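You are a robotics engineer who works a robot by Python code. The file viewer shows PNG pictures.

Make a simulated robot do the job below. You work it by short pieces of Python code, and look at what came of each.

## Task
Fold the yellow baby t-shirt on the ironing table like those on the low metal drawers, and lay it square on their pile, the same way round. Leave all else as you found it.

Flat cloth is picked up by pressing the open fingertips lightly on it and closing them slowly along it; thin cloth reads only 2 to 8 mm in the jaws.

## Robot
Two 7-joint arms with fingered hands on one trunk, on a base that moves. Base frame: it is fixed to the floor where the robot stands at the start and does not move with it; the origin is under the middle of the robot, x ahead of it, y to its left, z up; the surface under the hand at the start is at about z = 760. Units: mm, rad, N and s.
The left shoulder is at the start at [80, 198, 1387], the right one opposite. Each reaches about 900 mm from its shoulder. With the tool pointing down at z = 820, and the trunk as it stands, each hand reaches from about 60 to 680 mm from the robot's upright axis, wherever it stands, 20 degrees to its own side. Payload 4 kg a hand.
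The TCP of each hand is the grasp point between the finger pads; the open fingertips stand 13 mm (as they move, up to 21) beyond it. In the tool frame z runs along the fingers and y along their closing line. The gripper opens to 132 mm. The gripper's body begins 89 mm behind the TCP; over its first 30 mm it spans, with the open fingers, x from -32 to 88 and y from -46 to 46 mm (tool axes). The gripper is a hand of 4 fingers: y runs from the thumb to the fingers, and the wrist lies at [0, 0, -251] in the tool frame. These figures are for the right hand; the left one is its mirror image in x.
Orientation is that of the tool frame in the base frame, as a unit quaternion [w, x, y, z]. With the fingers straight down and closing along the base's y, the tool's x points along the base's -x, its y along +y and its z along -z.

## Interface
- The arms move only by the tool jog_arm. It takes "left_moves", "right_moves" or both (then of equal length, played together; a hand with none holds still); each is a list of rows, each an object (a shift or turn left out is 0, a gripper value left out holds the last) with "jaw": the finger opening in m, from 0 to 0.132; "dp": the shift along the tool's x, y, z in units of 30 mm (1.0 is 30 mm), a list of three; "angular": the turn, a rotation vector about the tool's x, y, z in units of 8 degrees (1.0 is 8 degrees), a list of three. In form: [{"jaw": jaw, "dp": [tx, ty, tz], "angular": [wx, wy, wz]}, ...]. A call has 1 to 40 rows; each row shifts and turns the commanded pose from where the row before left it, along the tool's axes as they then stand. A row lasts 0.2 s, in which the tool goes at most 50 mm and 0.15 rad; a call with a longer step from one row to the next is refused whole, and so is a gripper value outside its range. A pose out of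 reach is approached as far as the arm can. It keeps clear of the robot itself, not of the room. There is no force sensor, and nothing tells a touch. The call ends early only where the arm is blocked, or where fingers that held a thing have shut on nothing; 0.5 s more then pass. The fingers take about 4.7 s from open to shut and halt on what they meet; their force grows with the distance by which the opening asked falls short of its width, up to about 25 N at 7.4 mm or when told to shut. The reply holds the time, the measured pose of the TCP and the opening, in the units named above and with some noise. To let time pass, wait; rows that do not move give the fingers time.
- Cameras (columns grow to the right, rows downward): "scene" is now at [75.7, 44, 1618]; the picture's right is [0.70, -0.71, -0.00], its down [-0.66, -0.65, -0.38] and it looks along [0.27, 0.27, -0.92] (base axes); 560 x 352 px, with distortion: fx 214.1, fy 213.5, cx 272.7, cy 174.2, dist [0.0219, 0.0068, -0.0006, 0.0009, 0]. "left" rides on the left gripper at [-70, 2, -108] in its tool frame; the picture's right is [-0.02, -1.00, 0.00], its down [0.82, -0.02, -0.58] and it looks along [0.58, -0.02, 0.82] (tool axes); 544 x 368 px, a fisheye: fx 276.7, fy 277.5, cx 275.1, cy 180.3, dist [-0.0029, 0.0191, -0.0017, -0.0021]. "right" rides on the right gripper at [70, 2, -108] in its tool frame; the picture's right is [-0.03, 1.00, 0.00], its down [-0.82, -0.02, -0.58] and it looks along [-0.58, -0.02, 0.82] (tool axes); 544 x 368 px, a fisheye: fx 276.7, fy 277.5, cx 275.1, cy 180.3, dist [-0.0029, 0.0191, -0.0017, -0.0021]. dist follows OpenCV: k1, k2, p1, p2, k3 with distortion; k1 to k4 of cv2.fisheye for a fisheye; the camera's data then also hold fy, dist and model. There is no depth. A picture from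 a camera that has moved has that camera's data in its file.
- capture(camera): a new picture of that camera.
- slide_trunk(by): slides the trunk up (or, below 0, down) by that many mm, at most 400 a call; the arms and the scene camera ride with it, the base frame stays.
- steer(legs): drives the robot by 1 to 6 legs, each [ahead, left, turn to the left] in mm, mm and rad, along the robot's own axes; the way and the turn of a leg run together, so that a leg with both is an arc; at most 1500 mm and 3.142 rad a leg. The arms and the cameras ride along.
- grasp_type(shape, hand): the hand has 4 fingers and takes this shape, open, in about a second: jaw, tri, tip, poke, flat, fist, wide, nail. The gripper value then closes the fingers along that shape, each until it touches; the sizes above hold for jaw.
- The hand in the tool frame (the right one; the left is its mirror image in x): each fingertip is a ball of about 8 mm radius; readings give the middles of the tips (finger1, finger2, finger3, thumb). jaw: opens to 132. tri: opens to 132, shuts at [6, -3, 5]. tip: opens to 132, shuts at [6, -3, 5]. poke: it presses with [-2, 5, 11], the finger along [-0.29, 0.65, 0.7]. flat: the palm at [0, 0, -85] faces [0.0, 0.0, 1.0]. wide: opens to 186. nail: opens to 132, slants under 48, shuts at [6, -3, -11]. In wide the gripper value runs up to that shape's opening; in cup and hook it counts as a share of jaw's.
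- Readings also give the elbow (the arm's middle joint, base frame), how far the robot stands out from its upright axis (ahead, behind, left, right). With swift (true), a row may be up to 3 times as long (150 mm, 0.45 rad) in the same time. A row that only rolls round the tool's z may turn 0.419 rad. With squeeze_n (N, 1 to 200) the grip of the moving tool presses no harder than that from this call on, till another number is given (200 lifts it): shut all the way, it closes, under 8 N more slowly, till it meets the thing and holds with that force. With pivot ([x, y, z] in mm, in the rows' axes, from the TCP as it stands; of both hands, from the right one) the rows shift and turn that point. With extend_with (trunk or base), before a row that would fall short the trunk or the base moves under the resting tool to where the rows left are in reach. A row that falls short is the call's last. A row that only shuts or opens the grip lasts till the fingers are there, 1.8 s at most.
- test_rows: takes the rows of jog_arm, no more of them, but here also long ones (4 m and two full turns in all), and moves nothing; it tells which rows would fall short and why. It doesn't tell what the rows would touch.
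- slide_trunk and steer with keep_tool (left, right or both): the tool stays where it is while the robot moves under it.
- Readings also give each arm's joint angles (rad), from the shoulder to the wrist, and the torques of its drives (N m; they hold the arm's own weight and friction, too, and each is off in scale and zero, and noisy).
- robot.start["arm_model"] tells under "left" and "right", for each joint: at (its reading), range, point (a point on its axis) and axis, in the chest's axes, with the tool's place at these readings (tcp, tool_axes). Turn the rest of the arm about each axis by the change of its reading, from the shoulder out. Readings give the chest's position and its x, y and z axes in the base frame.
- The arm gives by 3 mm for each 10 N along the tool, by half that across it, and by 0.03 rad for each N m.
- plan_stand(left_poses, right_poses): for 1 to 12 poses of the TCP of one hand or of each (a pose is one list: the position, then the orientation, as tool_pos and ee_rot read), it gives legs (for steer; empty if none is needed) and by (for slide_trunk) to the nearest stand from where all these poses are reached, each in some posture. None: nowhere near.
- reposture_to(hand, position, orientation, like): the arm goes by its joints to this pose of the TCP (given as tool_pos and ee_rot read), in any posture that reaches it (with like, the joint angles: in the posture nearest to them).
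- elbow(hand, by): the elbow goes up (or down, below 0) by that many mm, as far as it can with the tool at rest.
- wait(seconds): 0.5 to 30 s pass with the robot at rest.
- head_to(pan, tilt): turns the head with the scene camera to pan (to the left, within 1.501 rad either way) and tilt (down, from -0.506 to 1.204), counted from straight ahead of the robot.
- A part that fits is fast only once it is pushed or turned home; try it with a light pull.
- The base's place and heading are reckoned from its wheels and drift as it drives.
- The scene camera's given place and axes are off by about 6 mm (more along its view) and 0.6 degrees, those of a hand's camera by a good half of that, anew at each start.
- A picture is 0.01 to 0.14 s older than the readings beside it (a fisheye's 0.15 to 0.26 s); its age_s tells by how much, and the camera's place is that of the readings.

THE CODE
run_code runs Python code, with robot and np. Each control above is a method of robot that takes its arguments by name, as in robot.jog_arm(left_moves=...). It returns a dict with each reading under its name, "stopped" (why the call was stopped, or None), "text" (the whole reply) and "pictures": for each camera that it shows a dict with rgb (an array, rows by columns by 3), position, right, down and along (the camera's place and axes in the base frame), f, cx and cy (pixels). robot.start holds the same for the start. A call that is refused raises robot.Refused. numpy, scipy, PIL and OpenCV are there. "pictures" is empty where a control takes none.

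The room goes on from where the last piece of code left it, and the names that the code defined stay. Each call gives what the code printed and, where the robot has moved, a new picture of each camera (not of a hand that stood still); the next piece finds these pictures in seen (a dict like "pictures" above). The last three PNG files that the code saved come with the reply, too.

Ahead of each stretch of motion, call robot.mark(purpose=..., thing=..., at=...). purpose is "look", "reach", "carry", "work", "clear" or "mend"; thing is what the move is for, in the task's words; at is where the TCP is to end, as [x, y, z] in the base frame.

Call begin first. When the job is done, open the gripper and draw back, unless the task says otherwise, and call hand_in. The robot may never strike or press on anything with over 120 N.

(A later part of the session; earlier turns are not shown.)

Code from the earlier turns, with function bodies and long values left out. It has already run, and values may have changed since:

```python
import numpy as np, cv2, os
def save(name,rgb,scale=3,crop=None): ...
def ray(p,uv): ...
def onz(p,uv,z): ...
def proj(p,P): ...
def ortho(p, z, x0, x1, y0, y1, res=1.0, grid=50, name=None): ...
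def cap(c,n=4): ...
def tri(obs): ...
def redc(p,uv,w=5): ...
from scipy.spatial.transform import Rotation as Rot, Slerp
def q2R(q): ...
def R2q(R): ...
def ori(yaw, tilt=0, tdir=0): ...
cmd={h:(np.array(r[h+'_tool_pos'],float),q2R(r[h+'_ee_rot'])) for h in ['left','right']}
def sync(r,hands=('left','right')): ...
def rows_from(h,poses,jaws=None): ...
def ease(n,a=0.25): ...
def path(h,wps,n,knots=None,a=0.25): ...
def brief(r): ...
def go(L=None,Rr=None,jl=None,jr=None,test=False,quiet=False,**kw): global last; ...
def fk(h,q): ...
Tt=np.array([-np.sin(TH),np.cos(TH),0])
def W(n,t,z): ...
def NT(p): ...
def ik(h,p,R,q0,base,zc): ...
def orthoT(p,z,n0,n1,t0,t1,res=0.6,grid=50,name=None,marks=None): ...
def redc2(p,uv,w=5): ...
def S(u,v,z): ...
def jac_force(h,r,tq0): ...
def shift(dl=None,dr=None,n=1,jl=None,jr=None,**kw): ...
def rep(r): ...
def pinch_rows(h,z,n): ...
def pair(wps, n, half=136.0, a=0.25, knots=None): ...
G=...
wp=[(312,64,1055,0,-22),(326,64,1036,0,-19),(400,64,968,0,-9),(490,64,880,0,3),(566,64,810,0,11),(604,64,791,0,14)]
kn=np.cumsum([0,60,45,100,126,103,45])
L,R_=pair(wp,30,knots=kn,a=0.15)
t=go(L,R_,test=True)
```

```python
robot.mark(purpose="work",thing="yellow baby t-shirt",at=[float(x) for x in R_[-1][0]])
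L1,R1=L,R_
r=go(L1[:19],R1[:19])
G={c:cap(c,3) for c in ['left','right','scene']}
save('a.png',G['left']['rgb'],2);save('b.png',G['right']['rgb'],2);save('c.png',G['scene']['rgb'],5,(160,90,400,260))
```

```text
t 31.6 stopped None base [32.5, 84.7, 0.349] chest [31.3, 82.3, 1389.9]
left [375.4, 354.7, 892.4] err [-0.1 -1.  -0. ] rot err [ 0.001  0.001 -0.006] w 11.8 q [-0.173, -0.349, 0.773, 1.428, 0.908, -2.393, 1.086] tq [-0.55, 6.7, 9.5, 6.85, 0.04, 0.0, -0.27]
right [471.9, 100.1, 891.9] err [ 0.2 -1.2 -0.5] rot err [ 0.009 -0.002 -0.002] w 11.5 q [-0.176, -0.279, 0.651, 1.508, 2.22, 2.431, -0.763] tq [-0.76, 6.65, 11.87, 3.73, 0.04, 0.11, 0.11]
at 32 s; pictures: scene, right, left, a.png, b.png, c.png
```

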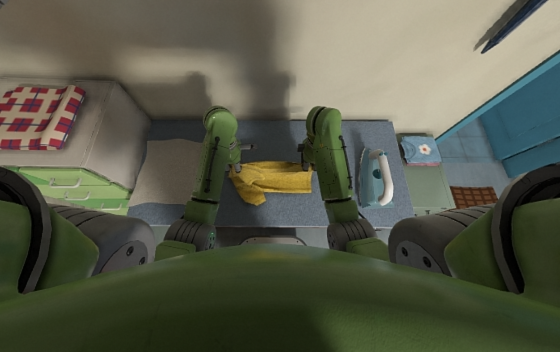

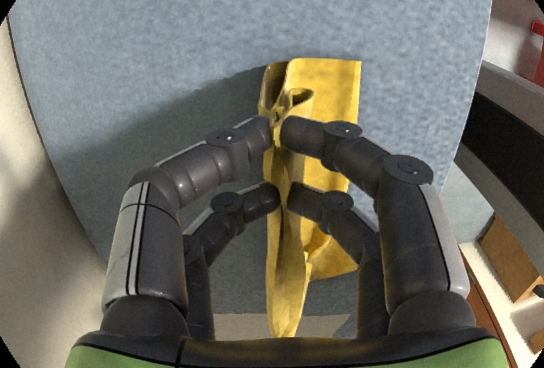

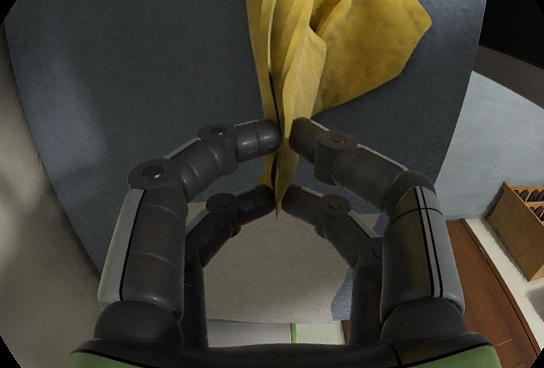

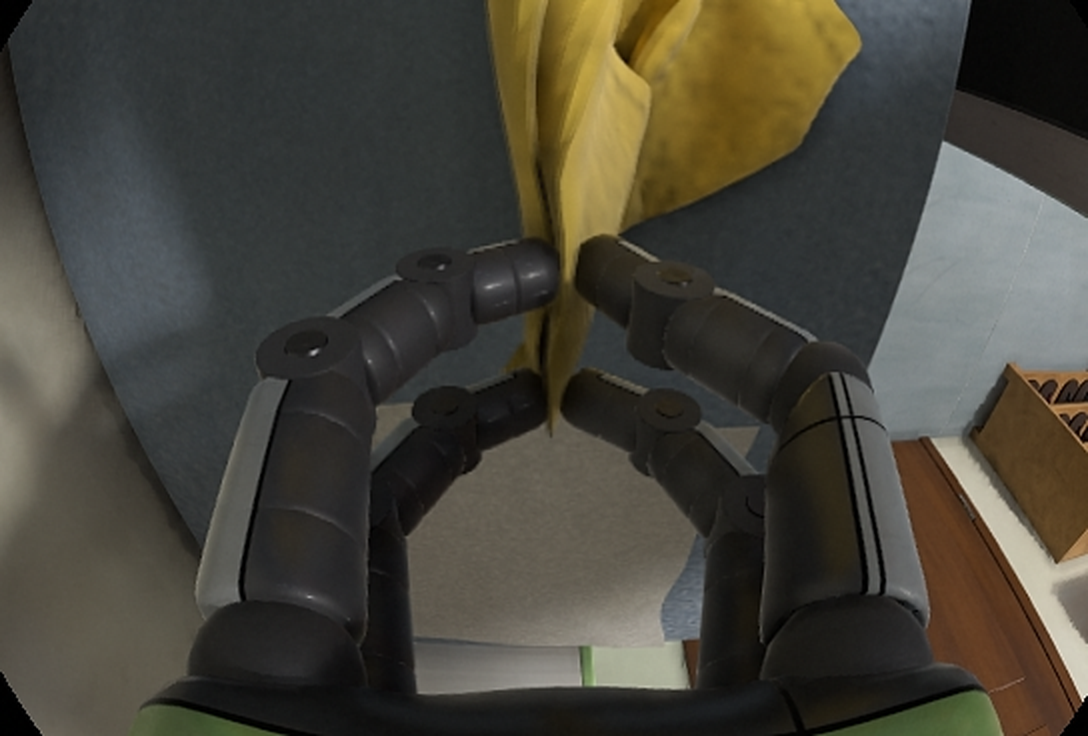

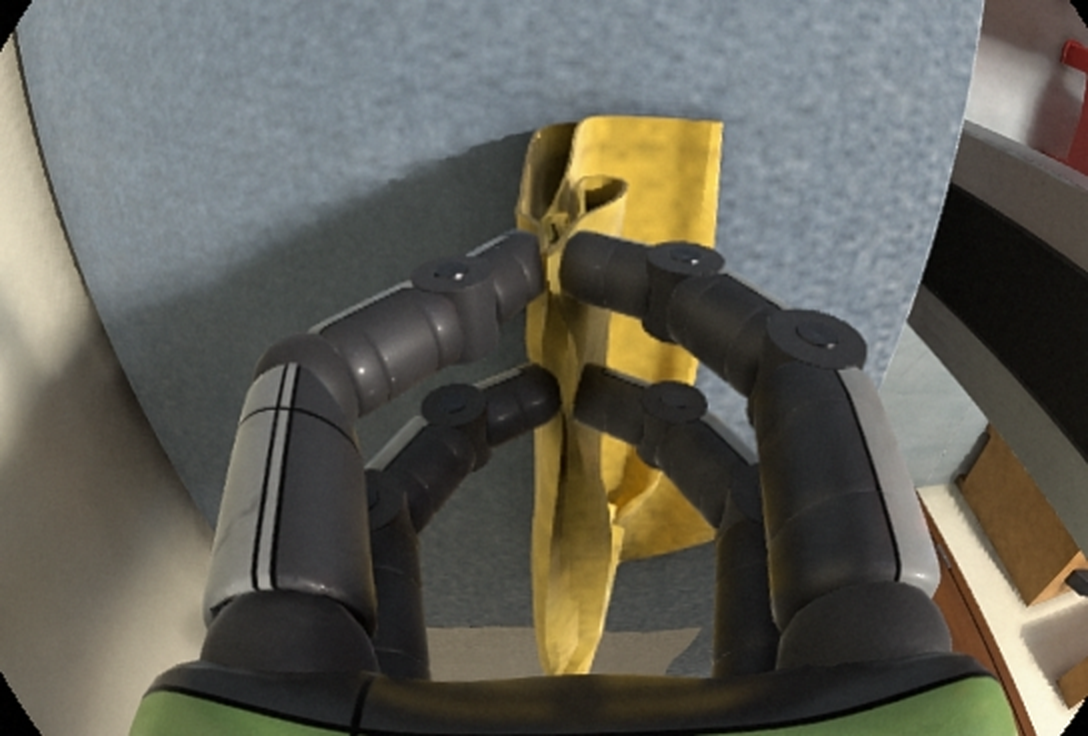

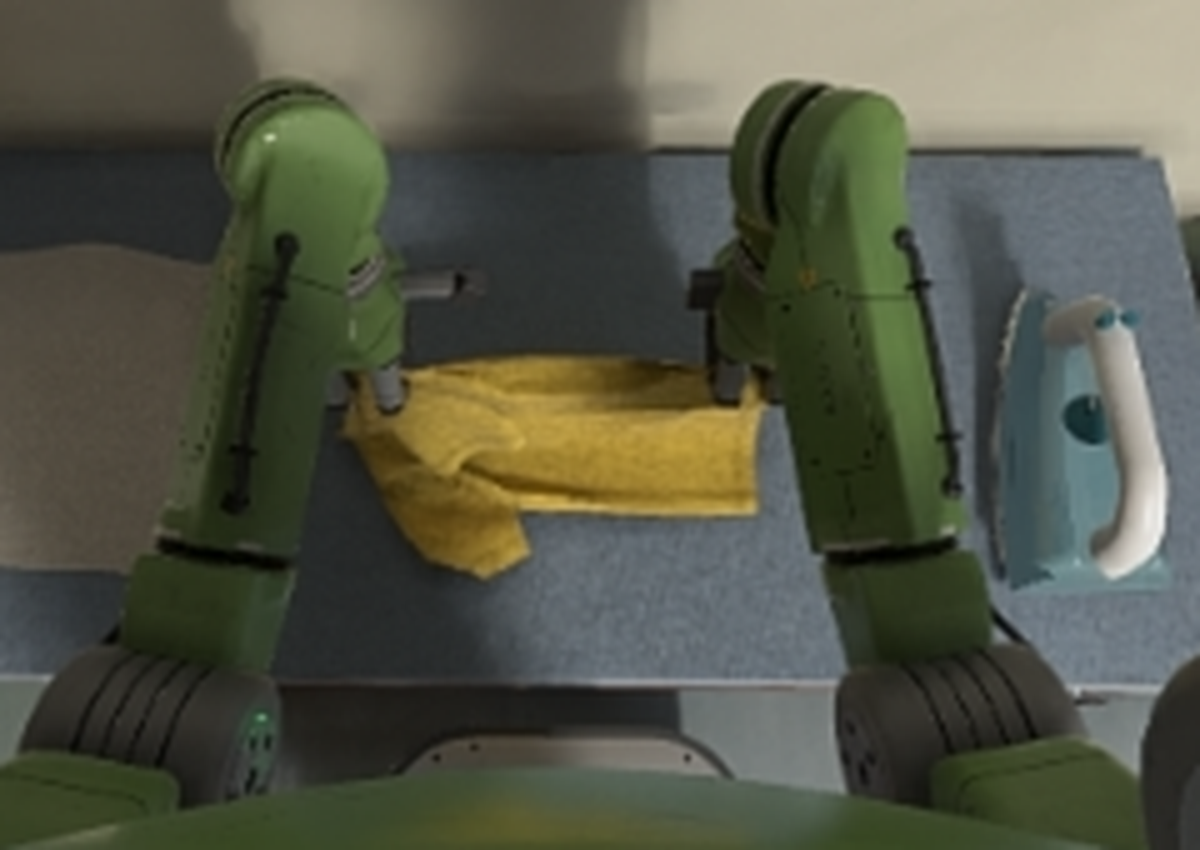

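```python
r=go(L1[19:],R1[19:])
G={c:cap(c,4) for c in ['left','right','scene']}
save('a.png',G['left']['rgb'],2);save('b.png',G['right']['rgb'],2);orthoT(G['scene'],763,250,780,-250,400,0.6,name='c.png');
```

```text
t 35.6 stopped None base [32.5, 84.7, 0.349] chest [34.4, 83.5, 1389.9]
left [495.8, 400.0, 790.3] err [ 1.5 -0.6 -0.7] rot err [ 0.002 -0.005  0.001] w 11.5 q [-0.11, 0.66, 0.098, 0.517, 0.604, -1.826, 0.691] tq [-0.54, 16.2, 10.16, 5.94, 0.12, -0.17, -0.27]
right [590.5, 145.1, 791.5] err [ 0.  -1.   0.5] rot err [ 0.006 -0.003 -0.002] w 11.5 q [-0.122, 0.696, 0.024, 0.56, 2.594, 1.834, -0.473] tq [-0.43, 17.68, 12.85, 3.19, 0.0, 0.24, 0.18]
at 36 s; pictures: scene, right, left, a.png, b.png, c.png
```

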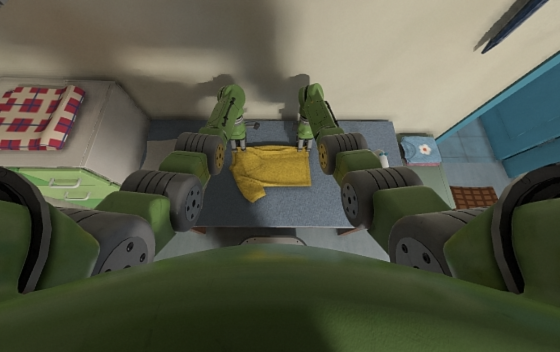

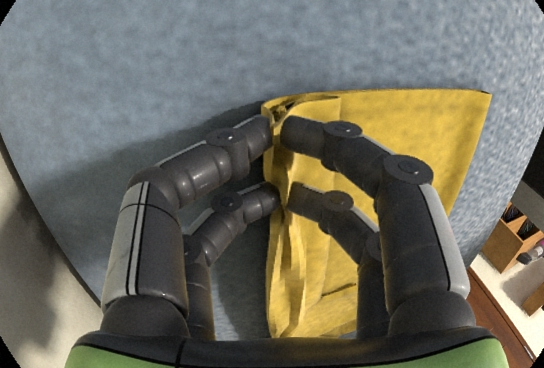

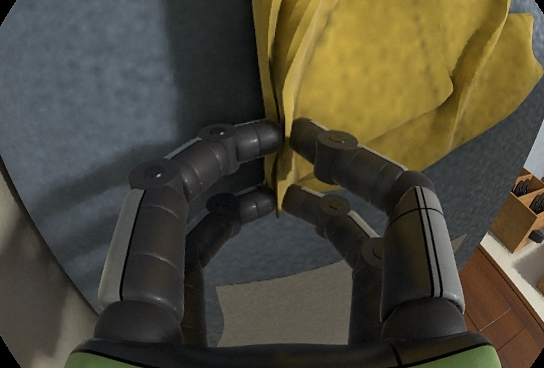

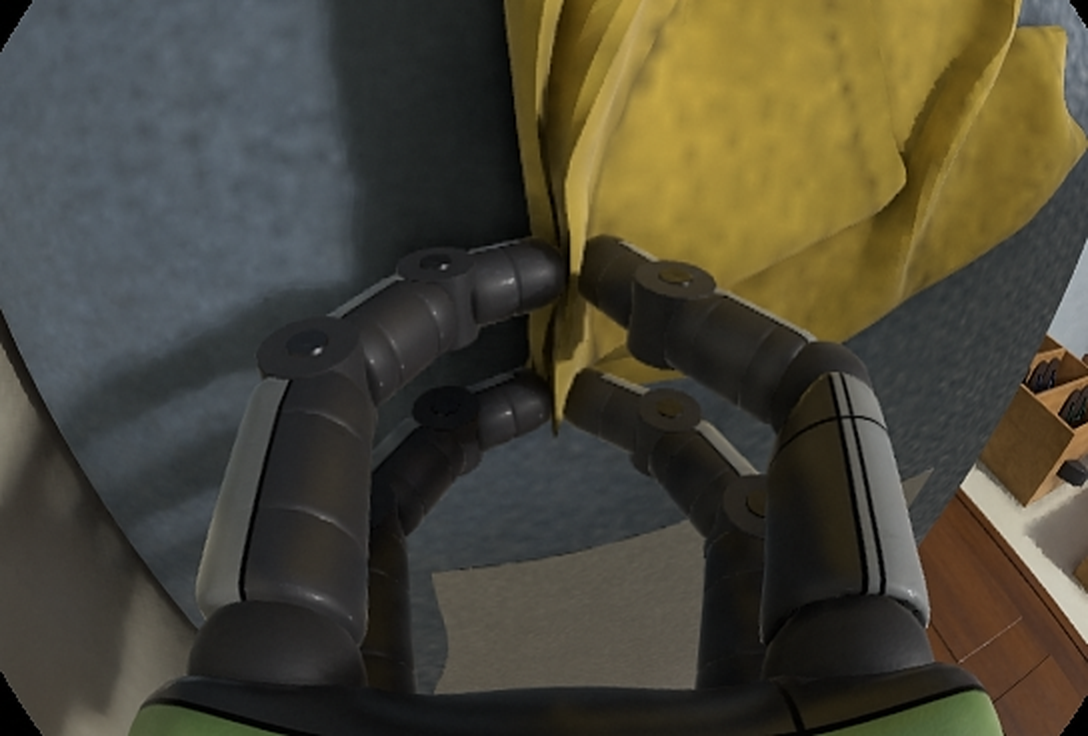

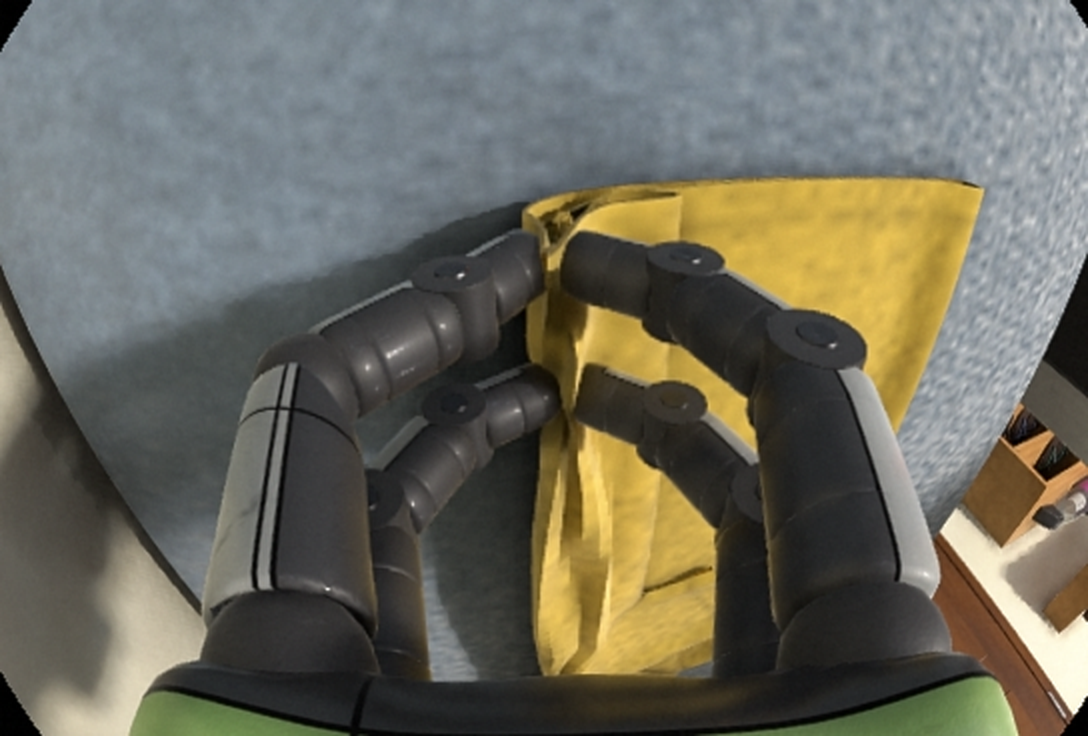

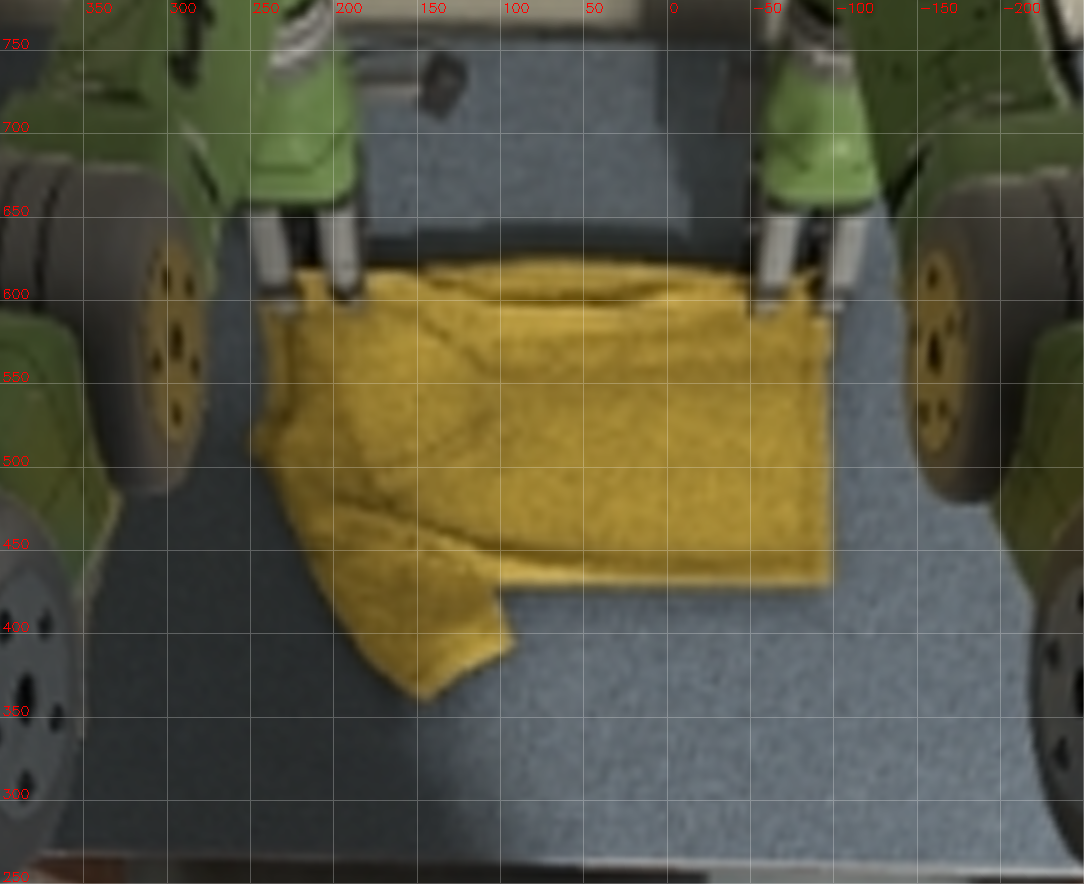

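```python
L,R_=pair([(614,64,790,0,12),(636,64,792,0,6),(640,64,815,0,4),(560,64,900,0,0),(470,64,930,0,0)],22,knots=np.cumsum([0,60,70,50,115,95]),a=0.15)
js=[20,26,32,None,None,None]+[None]*16
print([ (NT(p).round()[0],round(p[2])) for p,_ in L])
t=go(L,R_,js,js,test=True)
if 'every row is in reach' in t['text']:
    robot.mark(purpose="clear",thing="yellow baby t-shirt",at=[float(x) for x in R_[-1][0]])
    r=go(L,R_,js,js)
    G={c:cap(c,4) for c in ['left','right','scene']}
    orthoT(G['left'],763,300,700,-50,330,0.45,name='a.png');orthoT(G['right'],763,300,700,-170,300,0.45,name='b.png');orthoT(G['scene'],763,250,780,-250,400,0.6,name='c.png');
```

```text
[(np.float64(604.0), 791), (np.float64(606.0), 791), (np.float64(608.0), 790), (np.float64(612.0), 790), (np.float64(617.0), 790), (np.float64(625.0), 790), (np.float64(632.0), 791), (np.float64(636.0), 792), (np.float64(639.0), 800), (np.float64(640.0), 812), (np.float64(638.0), 824), (np.float64(628.0), 840), (np.float64(613.0), 858), (np.float64(595.0), 875), (np.float64(576.0), 890), (np.float64(558.0), 901), (np.float64(541.0), 909), (np.float64(522.0), 917), (np.float64(503.0), 924), (np.float64(486.0), 927), (np.float64(475.0), 929), (np.float64(470.0), 930)]
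left_moves 22 max step 25.0 max turn 0.031
right_moves 22 max step 25.0 max turn 0.031
every row is in reach
left fingertips at the last pose, as now bent (base frame): [[380.0, 337.0, 929.0], [369.0, 371.0, 927.0], [354.0, 366.0, 927.0], [365.0, 331.0, 926.0]]
right fingertips at the last pose, as now bent (base frame): [[467.0, 79.0, 928.0], [452.0, 112.0, 928.0], [466.0, 117.0, 927.0], [481.0, 84.0, 927.0]]
t 41.2 stopped None base [32.5, 84.7, 0.349] chest [32.1, 82.6, 1390.8]
left [368.5, 352.6, 930.9] err [-0.5 -0.6  0.9] rot err [ 0.002 -0.001 -0.   ] w 32.9 q [-0.18, -0.408, 0.853, 1.513, 1.03, -2.56, 1.222] tq [-0.62, 6.07, 9.63, 6.73, 0.19, -0.06, -0.23]
right [465.1, 97.5, 929.7] err [-0.  -1.3 -0.3] rot err [ 0.005  0.004 -0.001] w 31.8 q [-0.183, -0.363, 0.792, 1.541, 2.091, 2.588, -0.88] tq [-0.33, 5.93, 12.32, 3.59, 0.0, 0.13, 0.1]
at 41 s; pictures: scene, right, left, a.png, b.png, c.png
```

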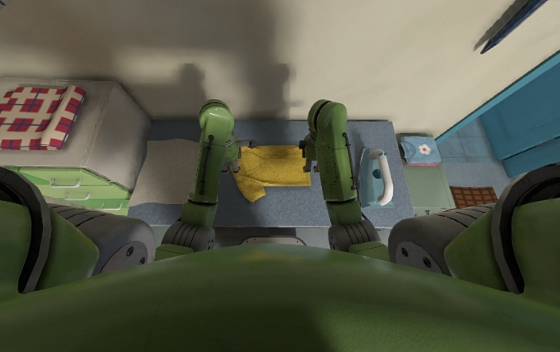

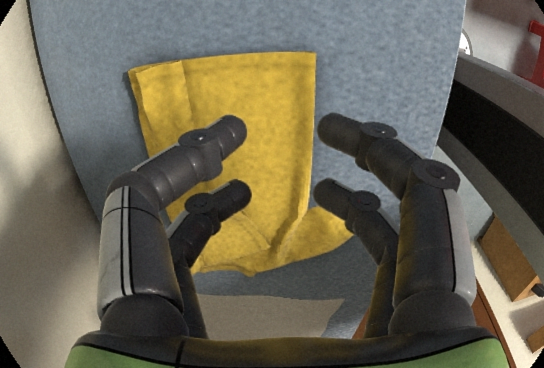

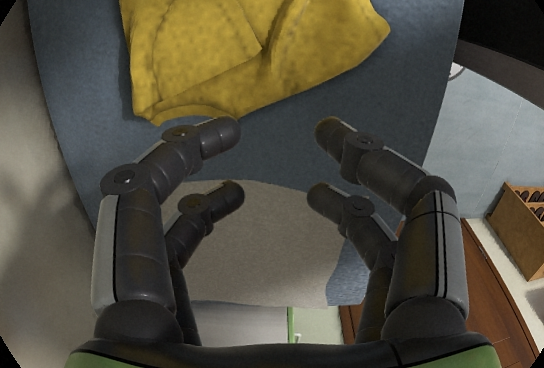

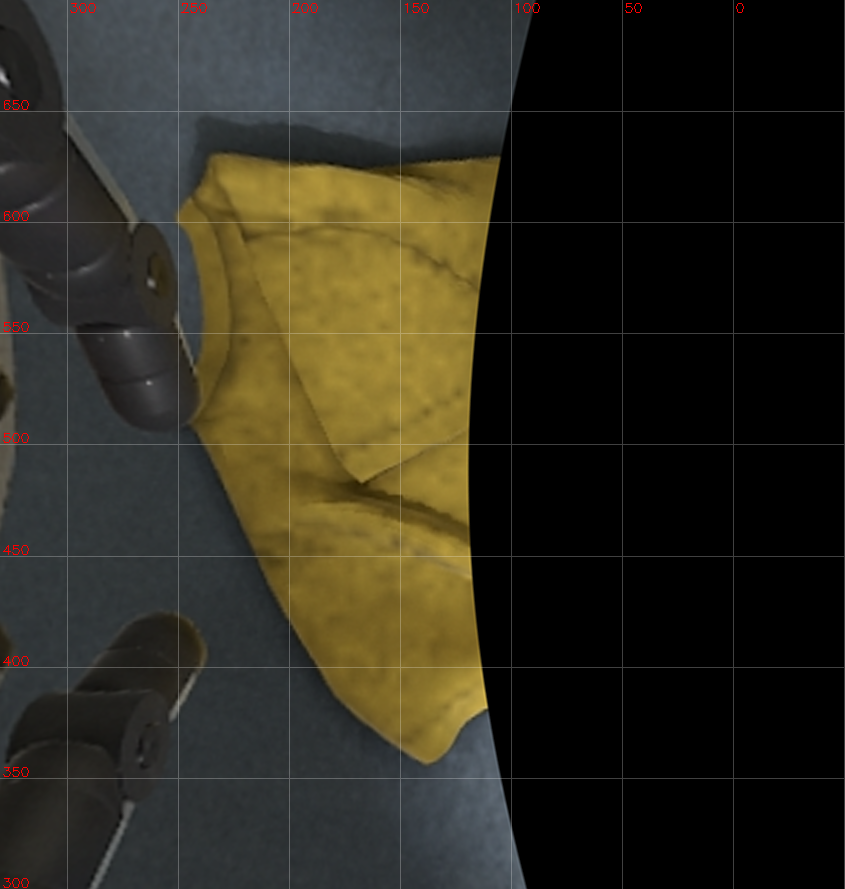

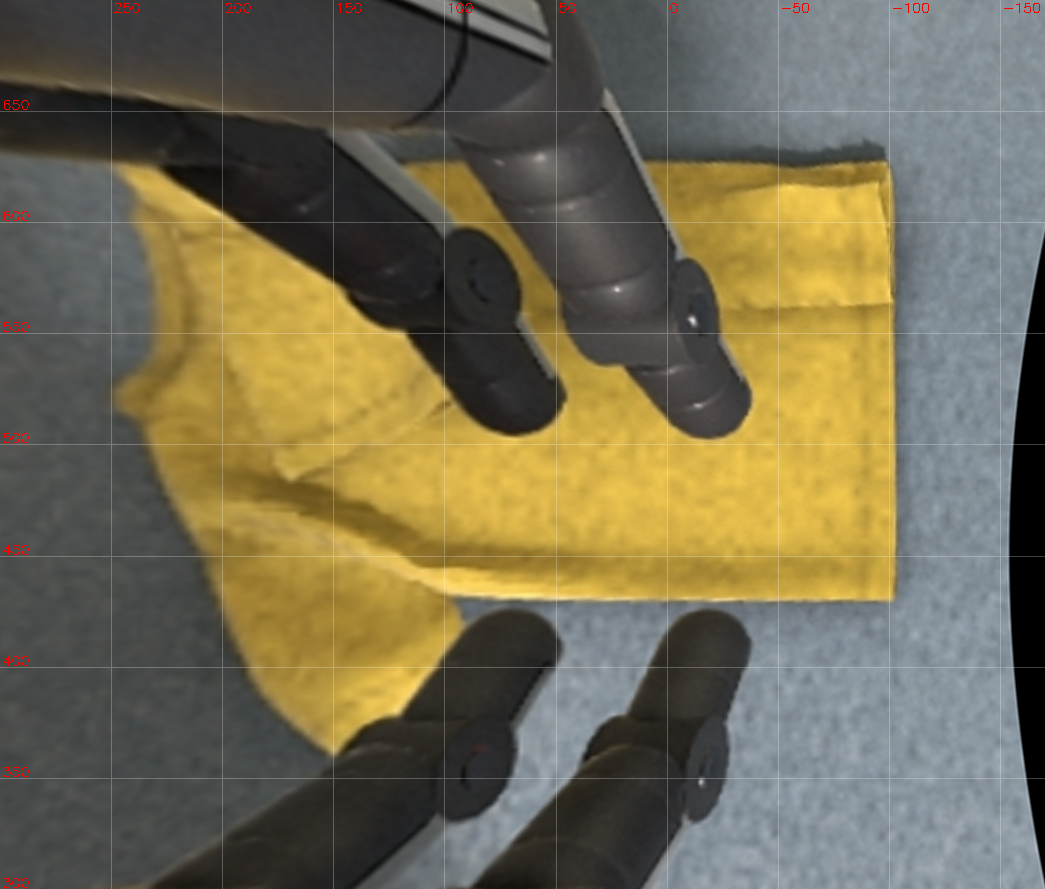

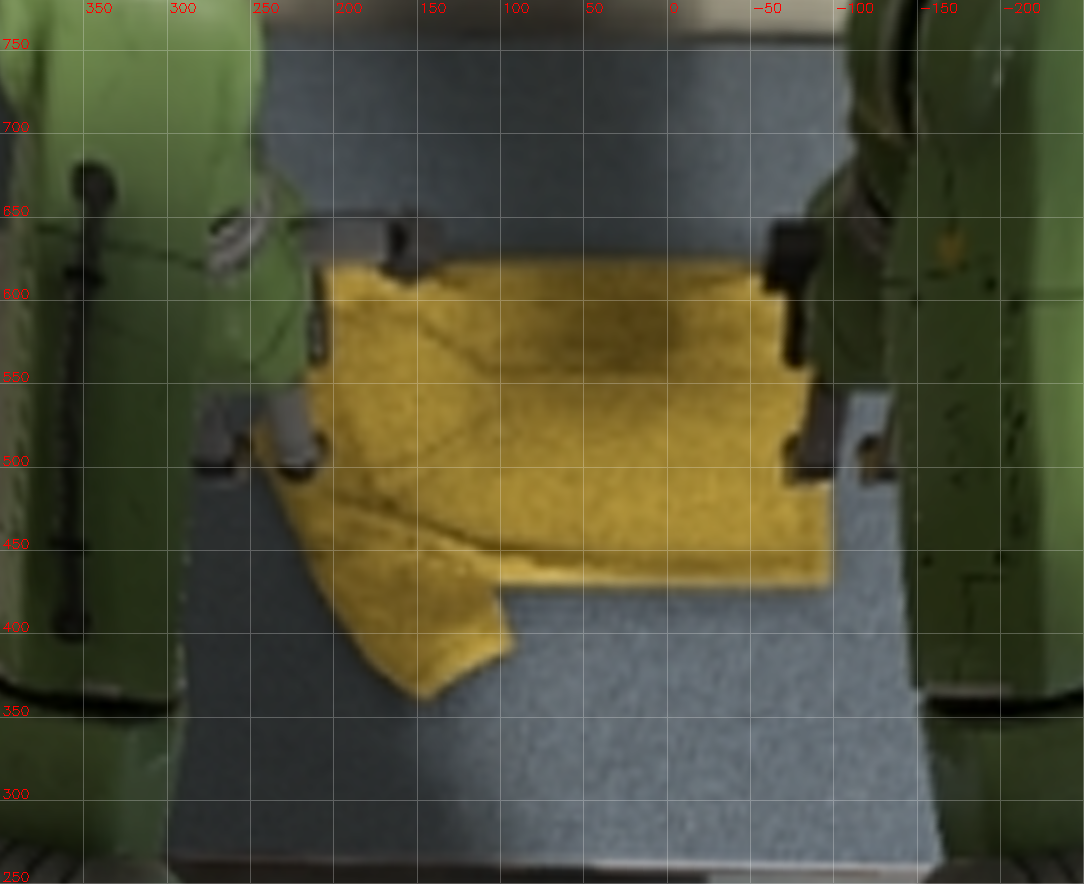

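```python
gL=W(386,139,777.5); gR=W(444,-72,777.5)
L=path('left',[(W(392,143,815),ori(20.7-90)),(gL,None)],11); R_=path('right',[(W(446,-72,815),ori(20.7+90)),(gR,None)],11)
j=[26]+[None]*10
robot.mark(purpose="reach",thing="yellow baby t-shirt",at=[float(x) for x in gR])
r=go(L,R_,j,j)
tq0={h:np.array(r[h+'_joint torques']) for h in ['left','right']}
rep(r)
H={c:cap(c,3) for c in ['left','right']}
def tipsNT(r,h):
    R=q2R(r[h+'_ee_rot']); P=R.apply(np.array(r[h+'_fingertips']))+np.array(r[h+'_tool_pos']); return np.c_[NT(P),P[:,2]]
orthoT(H['left'],763,320,520,60,260,0.25,grid=20,name='a.png',marks=tipsNT(r,'left'));orthoT(H['right'],763,380,560,-130,70,0.25,grid=20,name='b.png',marks=tipsNT(r,'right'));
```

```text
t 43.9 stopped None base [32.5, 84.7, 0.349] chest [31.7, 82.5, 1390.8]
left [311.7, 265.1, 778.1] err [-0.2 -1.4  0.6] rot err [ 0.001  0.002 -0.   ] w 25.5 q [-0.463, -0.442, 0.478, 1.513, 0.597, -1.88, 1.073] tq [-0.54, 2.42, 7.45, 7.34, 0.23, 0.0, -0.25]
right [440.7, 88.6, 777.9] err [-0.1 -1.   0.4] rot err [ 0.006  0.001 -0.001] w 25.5 q [-0.199, -0.253, 0.337, 1.494, 2.527, 1.916, -0.429] tq [-0.64, 5.1, 10.24, 3.78, 0.07, 0.14, 0.03]
left cmd z 777.5 z 778.1 w 25.5 F -0.0 [[-17.7, 21.3, 4.9], [19.1, 20.5, 4.7], [19.2, -21.2, 4.5], [-18.8, -21.7, 5.0]]
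right cmd z 777.5 z 777.9 w 25.5 F -0.0 [[17.5, 20.5, 5.2], [-18.5, 21.4, 5.1], [-18.4, -21.3, 5.3], [18.5, -21.2, 4.7]]
Traceback (most recent call last):
  File "code23", line 12, in <module>
    orthoT(H['left'],763,320,520,60,260,0.25,grid=20,name='a.png',marks=tipsNT(r,'left'));orthoT(H['right'],763,380,560,-130,70,0.25,grid=20,name='b.png',marks=tipsNT(r,'right'));
    ~~~~~~^^^^^^^^^^^^^^^^^^^^^^^^^^^^^^^^^^^^^^^^^^^^^^^^^^^^^^^^^^^^^^^^^^^^^^^^^^^^^^^
  File "code12", line 21, in orthoT
    for m in (marks or []):
              ^^^^^^^^^^^
ValueError: The truth value of an array with more than one element is ambiguous. Use a.any() or a.all()
at 45 s; pictures: scene, right, left
```

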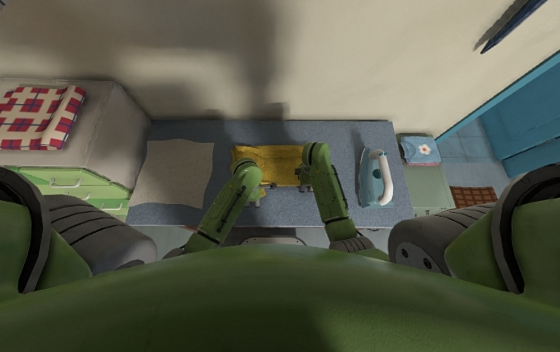

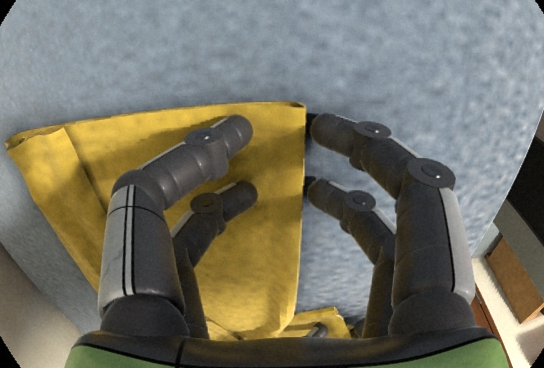

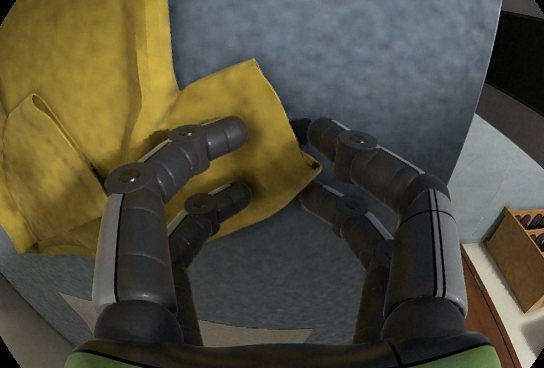

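```python
def seq(h,offs):
    p,R=cmd[h]; return [(p+W(o[0],o[1],o[2]),R) for o in offs]
offs=[(0,0,-3),(0,0,-5.5),(2,0,-5.5),(5,0,-5.5),(8,0,-5.5),(8,0,-5.5)]
js=[None,None,20,14,0,0]
r=go(seq('left',offs),seq('right',offs),js,js); rep(r)
H={c:cap(c,3) for c in ['left','right']}
save('a.png',H['left']['rgb'],4,(130,30,430,270));save('b.png',H['right']['rgb'],4,(130,30,430,270))
```

```text
t 50.2 stopped None base [32.5, 84.7, 0.349] chest [31.1, 82.2, 1391.0]
left [319.8, 268.2, 775.4] err [ 0.4 -1.1  3.4] rot err [ 0.002 -0.004 -0.   ] w 0.0 q [-0.447, -0.414, 0.469, 1.487, 0.59, -1.864, 1.051] tq [-0.75, 0.57, 4.91, 4.6, 0.25, -0.1, -0.17]
right [447.6, 91.2, 772.6] err [-0.7 -1.2  0.6] rot err [ 0.003  0.001 -0.001] w 14.8 q [-0.195, -0.222, 0.323, 1.457, 2.538, 1.894, -0.421] tq [-0.97, 3.99, 9.62, 3.37, -0.08, 0.18, 0.05]
left cmd z 772.0 z 775.4 w 0.0 F 7.6 [[-17.6, 9.3, 4.7], [17.6, 8.2, 5.6], [17.7, -9.7, 6.3], [-19.0, -7.1, 5.9]]
right cmd z 772.0 z 772.6 w 14.8 F 2.2 [[18.5, 6.9, 0.9], [-17.6, 8.5, 1.8], [-18.2, -6.4, 1.2], [18.4, -7.9, 2.0]]
at 50 s; pictures: scene, right, left, a.png, b.png
```

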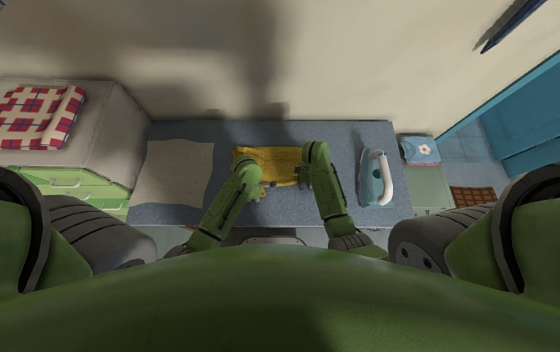

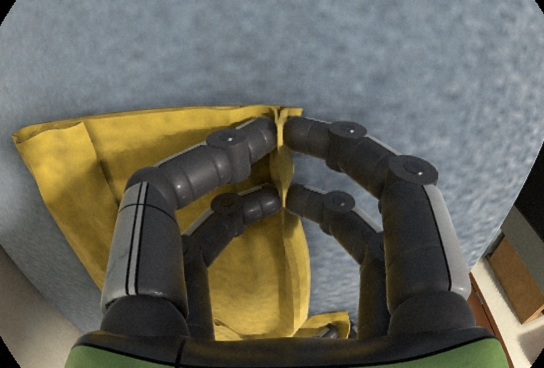

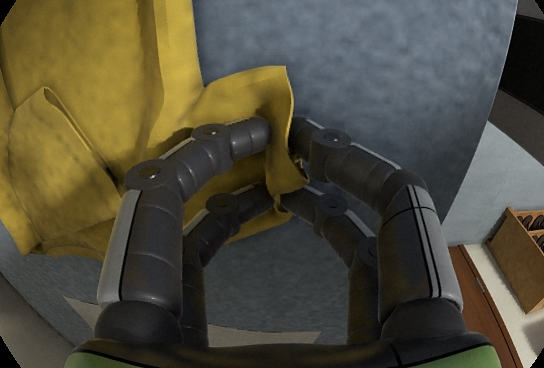

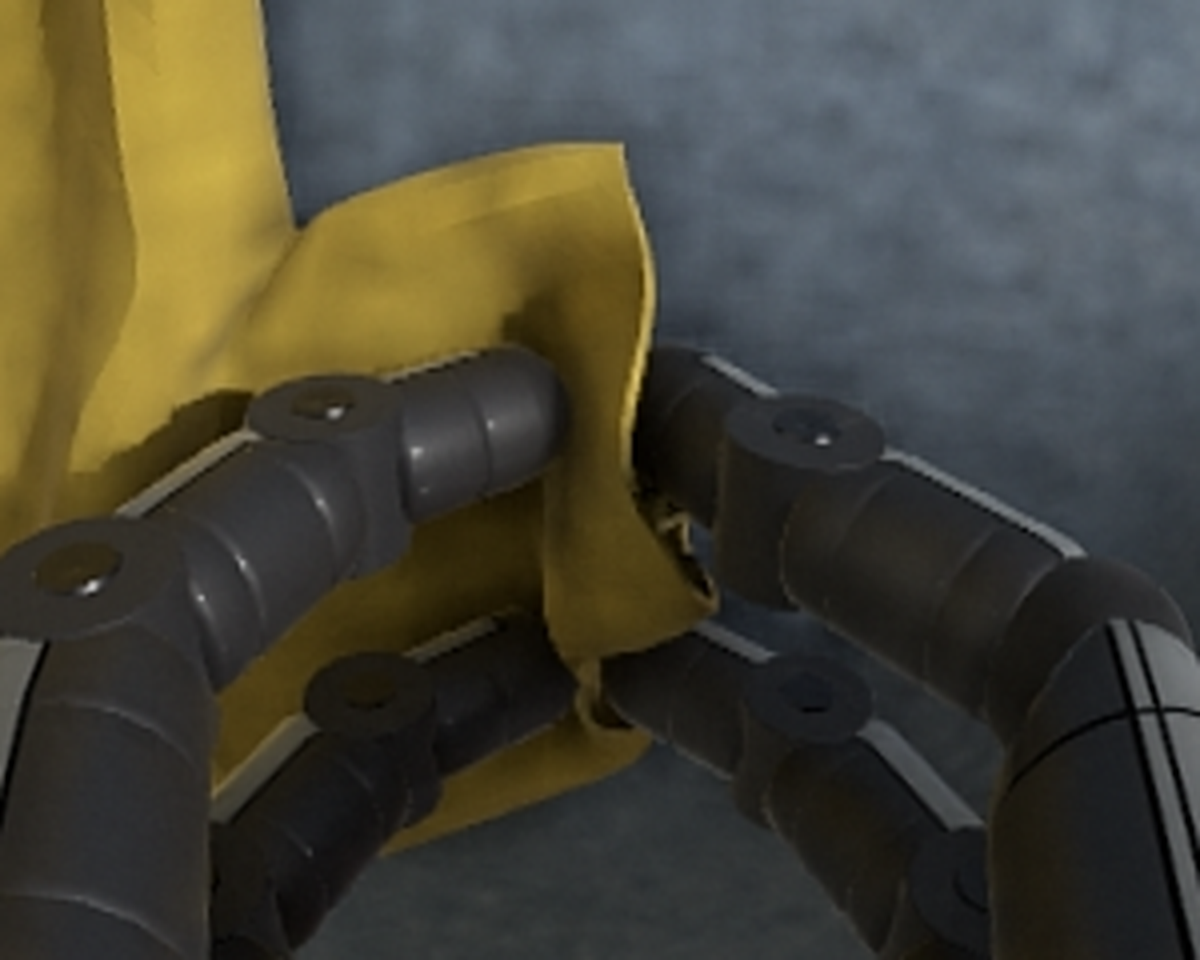

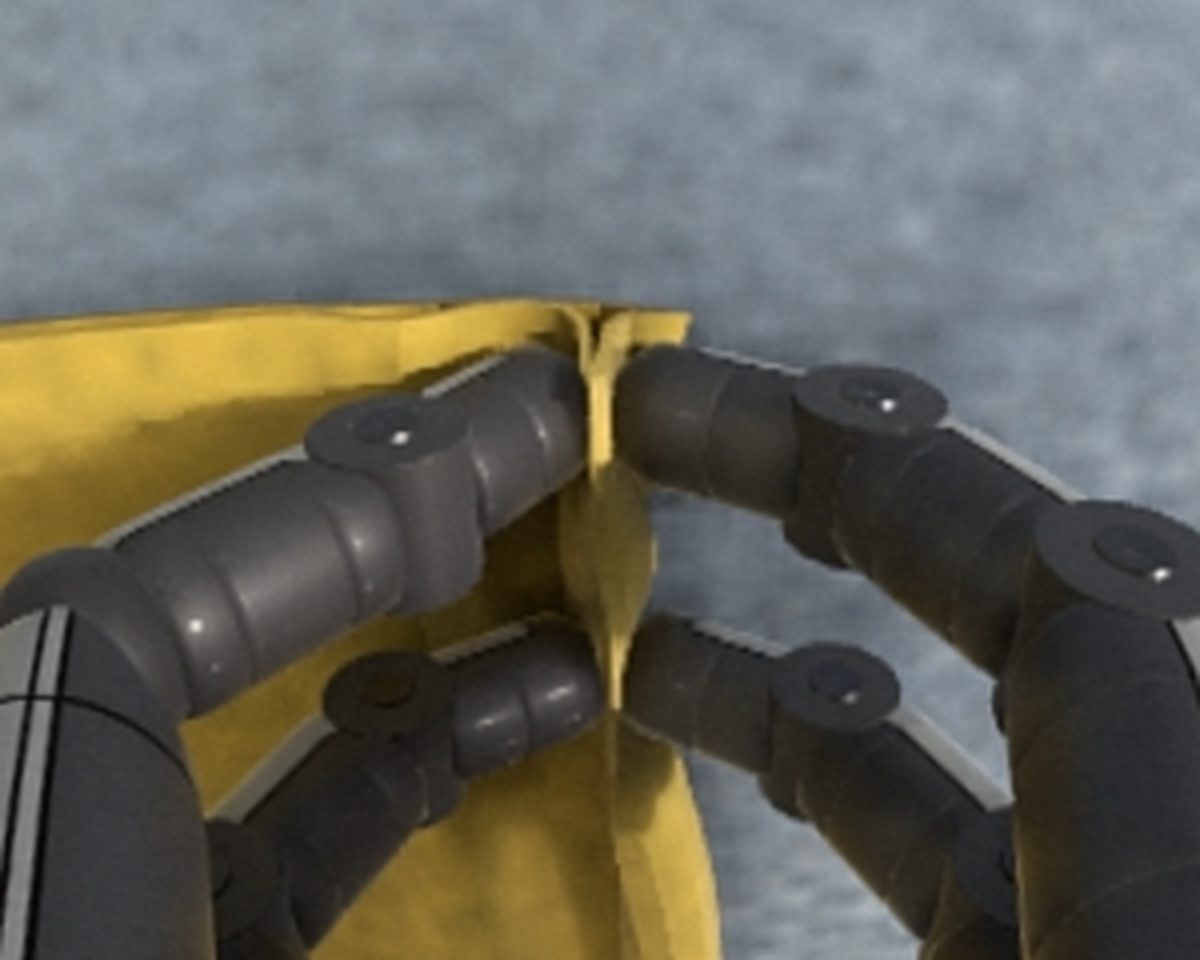

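```python
oL=ori(20.7-90); oR=ori(20.7+90)
def oT(h,tl): return ori(20.7+(-90 if h=='left' else 90),tl,20.7)
Lw=[(W(402,140,800),oT('left',0)),(W(440,143,838),oT('left',3)),(W(490,146,850),oT('left',7))]
Rw=[(W(454,-72,788),oT('right',0)),(W(470,-72,806),oT('right',5)),(W(496,-72,812),oT('right',10))]
kn=[0,1,2.4,3.8]
L=path('left',Lw,10,kn); R_=path('right',Rw,10,kn)
robot.mark(purpose="work",thing="yellow baby t-shirt",at=[float(x) for x in W(545,-72,790)])
r=go(L,R_)
H={c:cap(c,3) for c in ['left','right','scene']}
save('a.png',H['left']['rgb'],2);save('b.png',H['right']['rgb'],2);orthoT(H['scene'],763,300,700,-200,350,0.6,name='c.png');
```

```text
t 52.7 stopped None base [32.5, 84.7, 0.349] chest [32.9, 82.8, 1389.4]
left [406.6, 308.6, 850.3] err [-0.2 -1.2  0.3] rot err [ 0.002  0.002 -0.001] w 0.0 q [-0.291, -0.126, 0.613, 1.23, 0.89, -2.321, 1.164] tq [-0.22, 8.73, 9.71, 6.78, 0.14, -0.01, -0.26]
right [489.4, 107.1, 812.2] err [-0.  -0.9  0.2] rot err [ 0.002 -0.003 -0.003] w 12.6 q [-0.157, 0.0, 0.403, 1.218, 2.365, 2.243, -0.651] tq [-0.75, 9.07, 12.4, 3.55, 0.07, 0.25, 0.13]
at 53 s; pictures: scene, right, left, a.png, b.png, c.png
```

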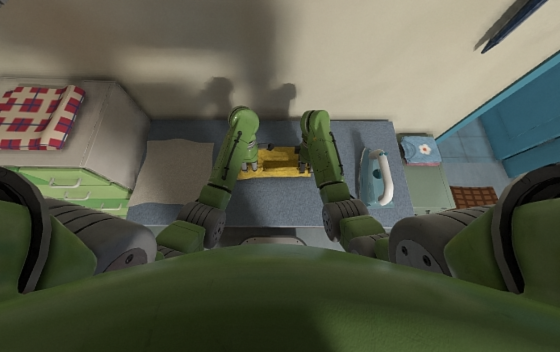

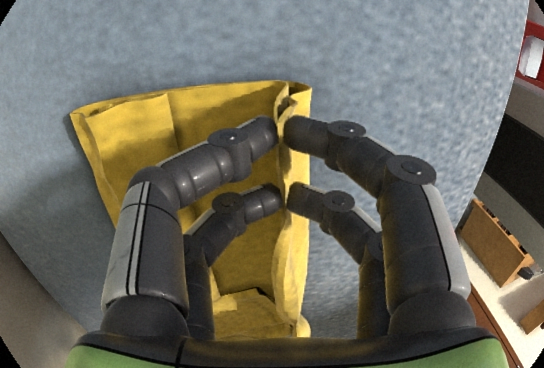

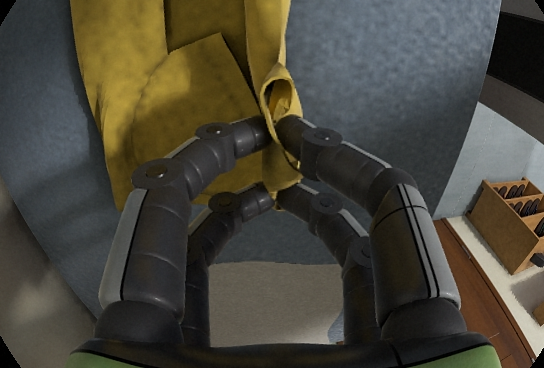

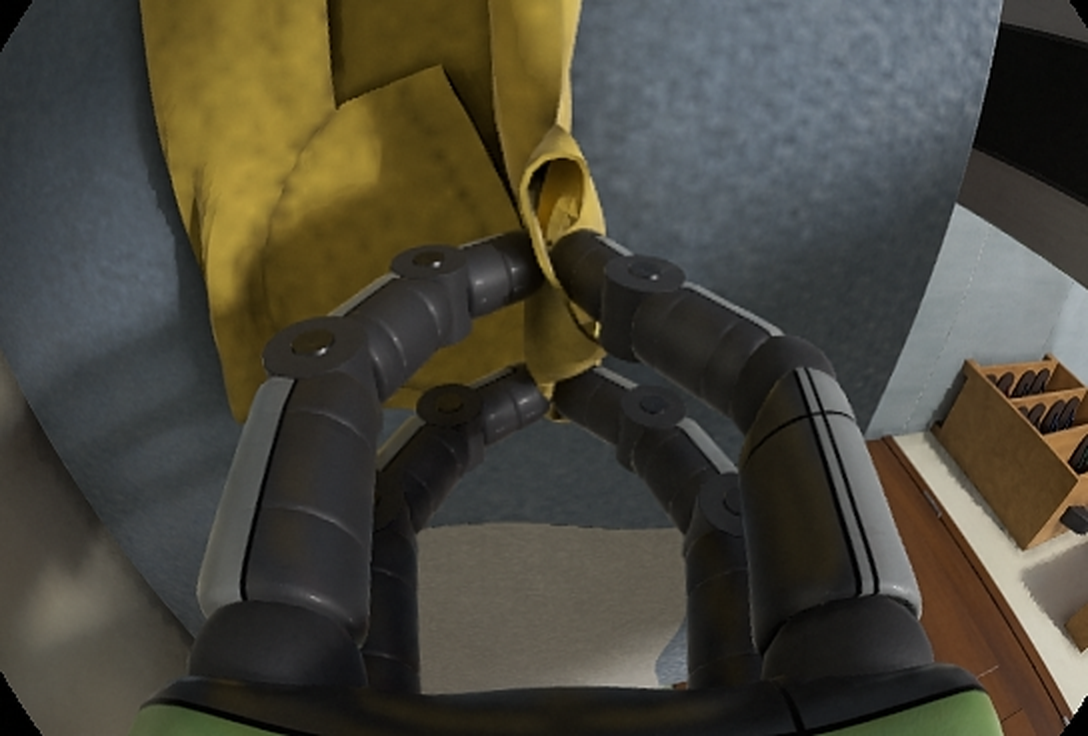

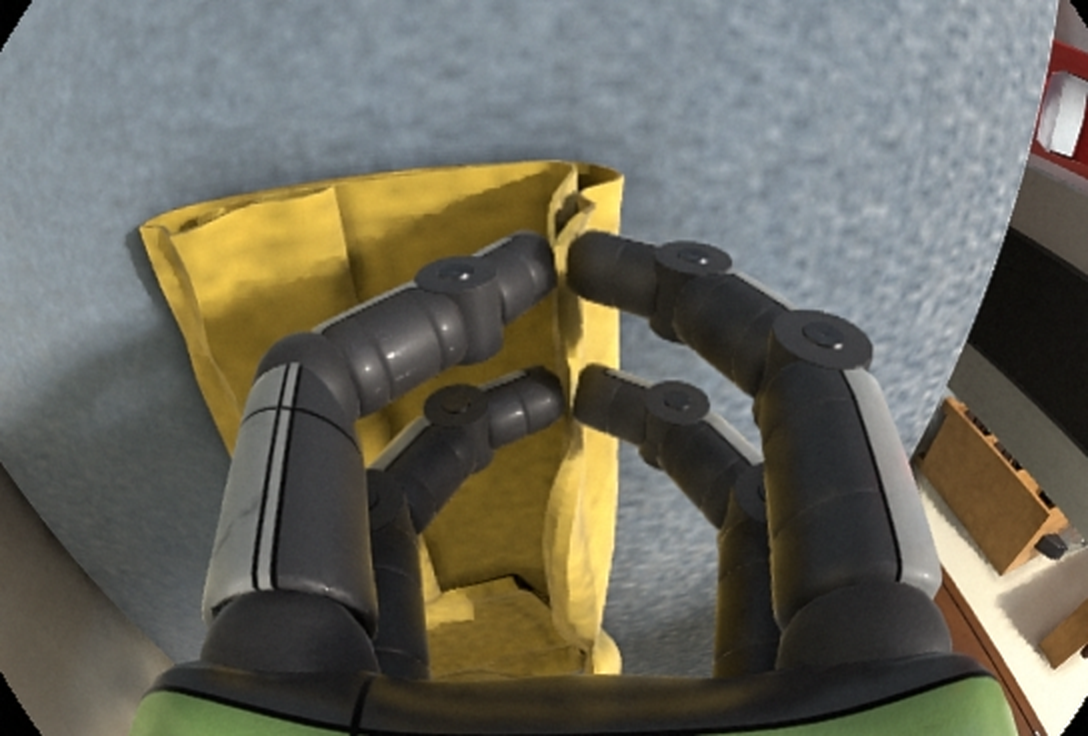

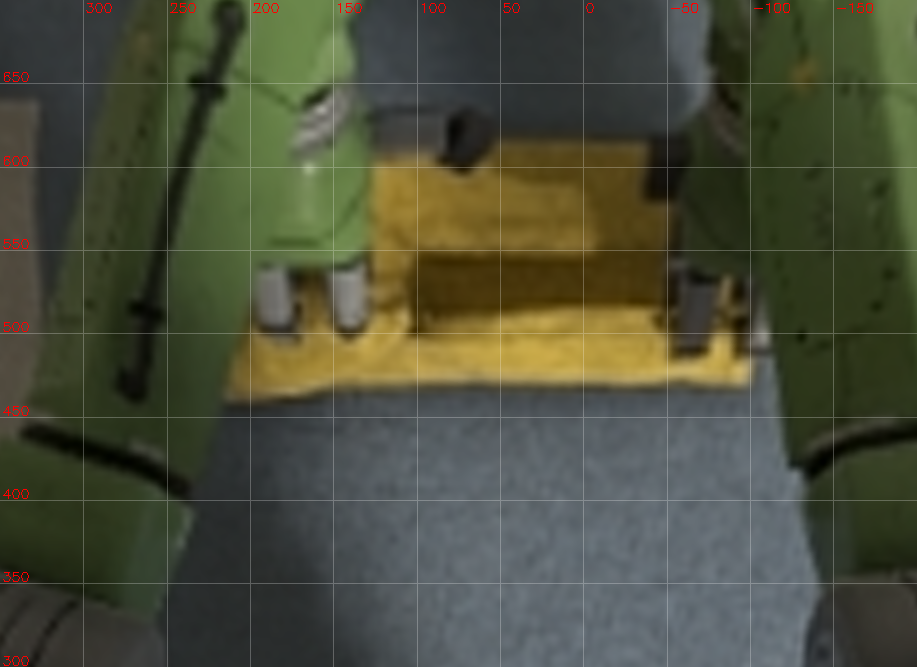

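```python
for z in [764,770]:
    print(z,'right far',NT(onz(H['right'],[(70,114),(100,197),(117,226)],z)).round(1),'fold',NT(onz(H['right'],[(311,88),(310,170),(305,290)],z)).round(1))
    print(z,'left far',NT(onz(H['left'],[(70,2),(80,70),(103,150),(116,209)],z)).round(1),'sleeve A corner',NT(onz(H['left'],[(220,33),(167,54)],z)).round(1))
orthoT(H['left'],766,420,680,20,300,0.3,grid=20,name='a.png');orthoT(H['right'],766,420,680,-130,200,0.3,grid=20,name='b.png');
```

```text
764 right far [[ 615.5 -103.6]
 [ 617.4  -39.2]
 [ 614.8  -10.1]] fold [[466.1 -98.4]
 [464.7 -40. ]
 [460.8 113.5]]
764 left far [[623.8  51.6]
 [624.2 103.2]
 [621.7 172. ]
 [629.9 236. ]] sleeve A corner [[516.5  90. ]
 [553.7 101.6]]
770 right far [[ 611.5 -105.2]
 [ 613.3  -43.4]
 [ 610.9  -15.4]] fold [[ 467.9 -100.2]
 [ 466.6  -44.1]
 [ 462.9  103.4]]
770 left far [[620.1  52.2]
 [620.5 102.3]
 [618.  169. ]
 [626.  231. ]] sleeve A corner [[516.1  89.5]
 [552.2 100.8]]
at 53 s; pictures: a.png, b.png
```

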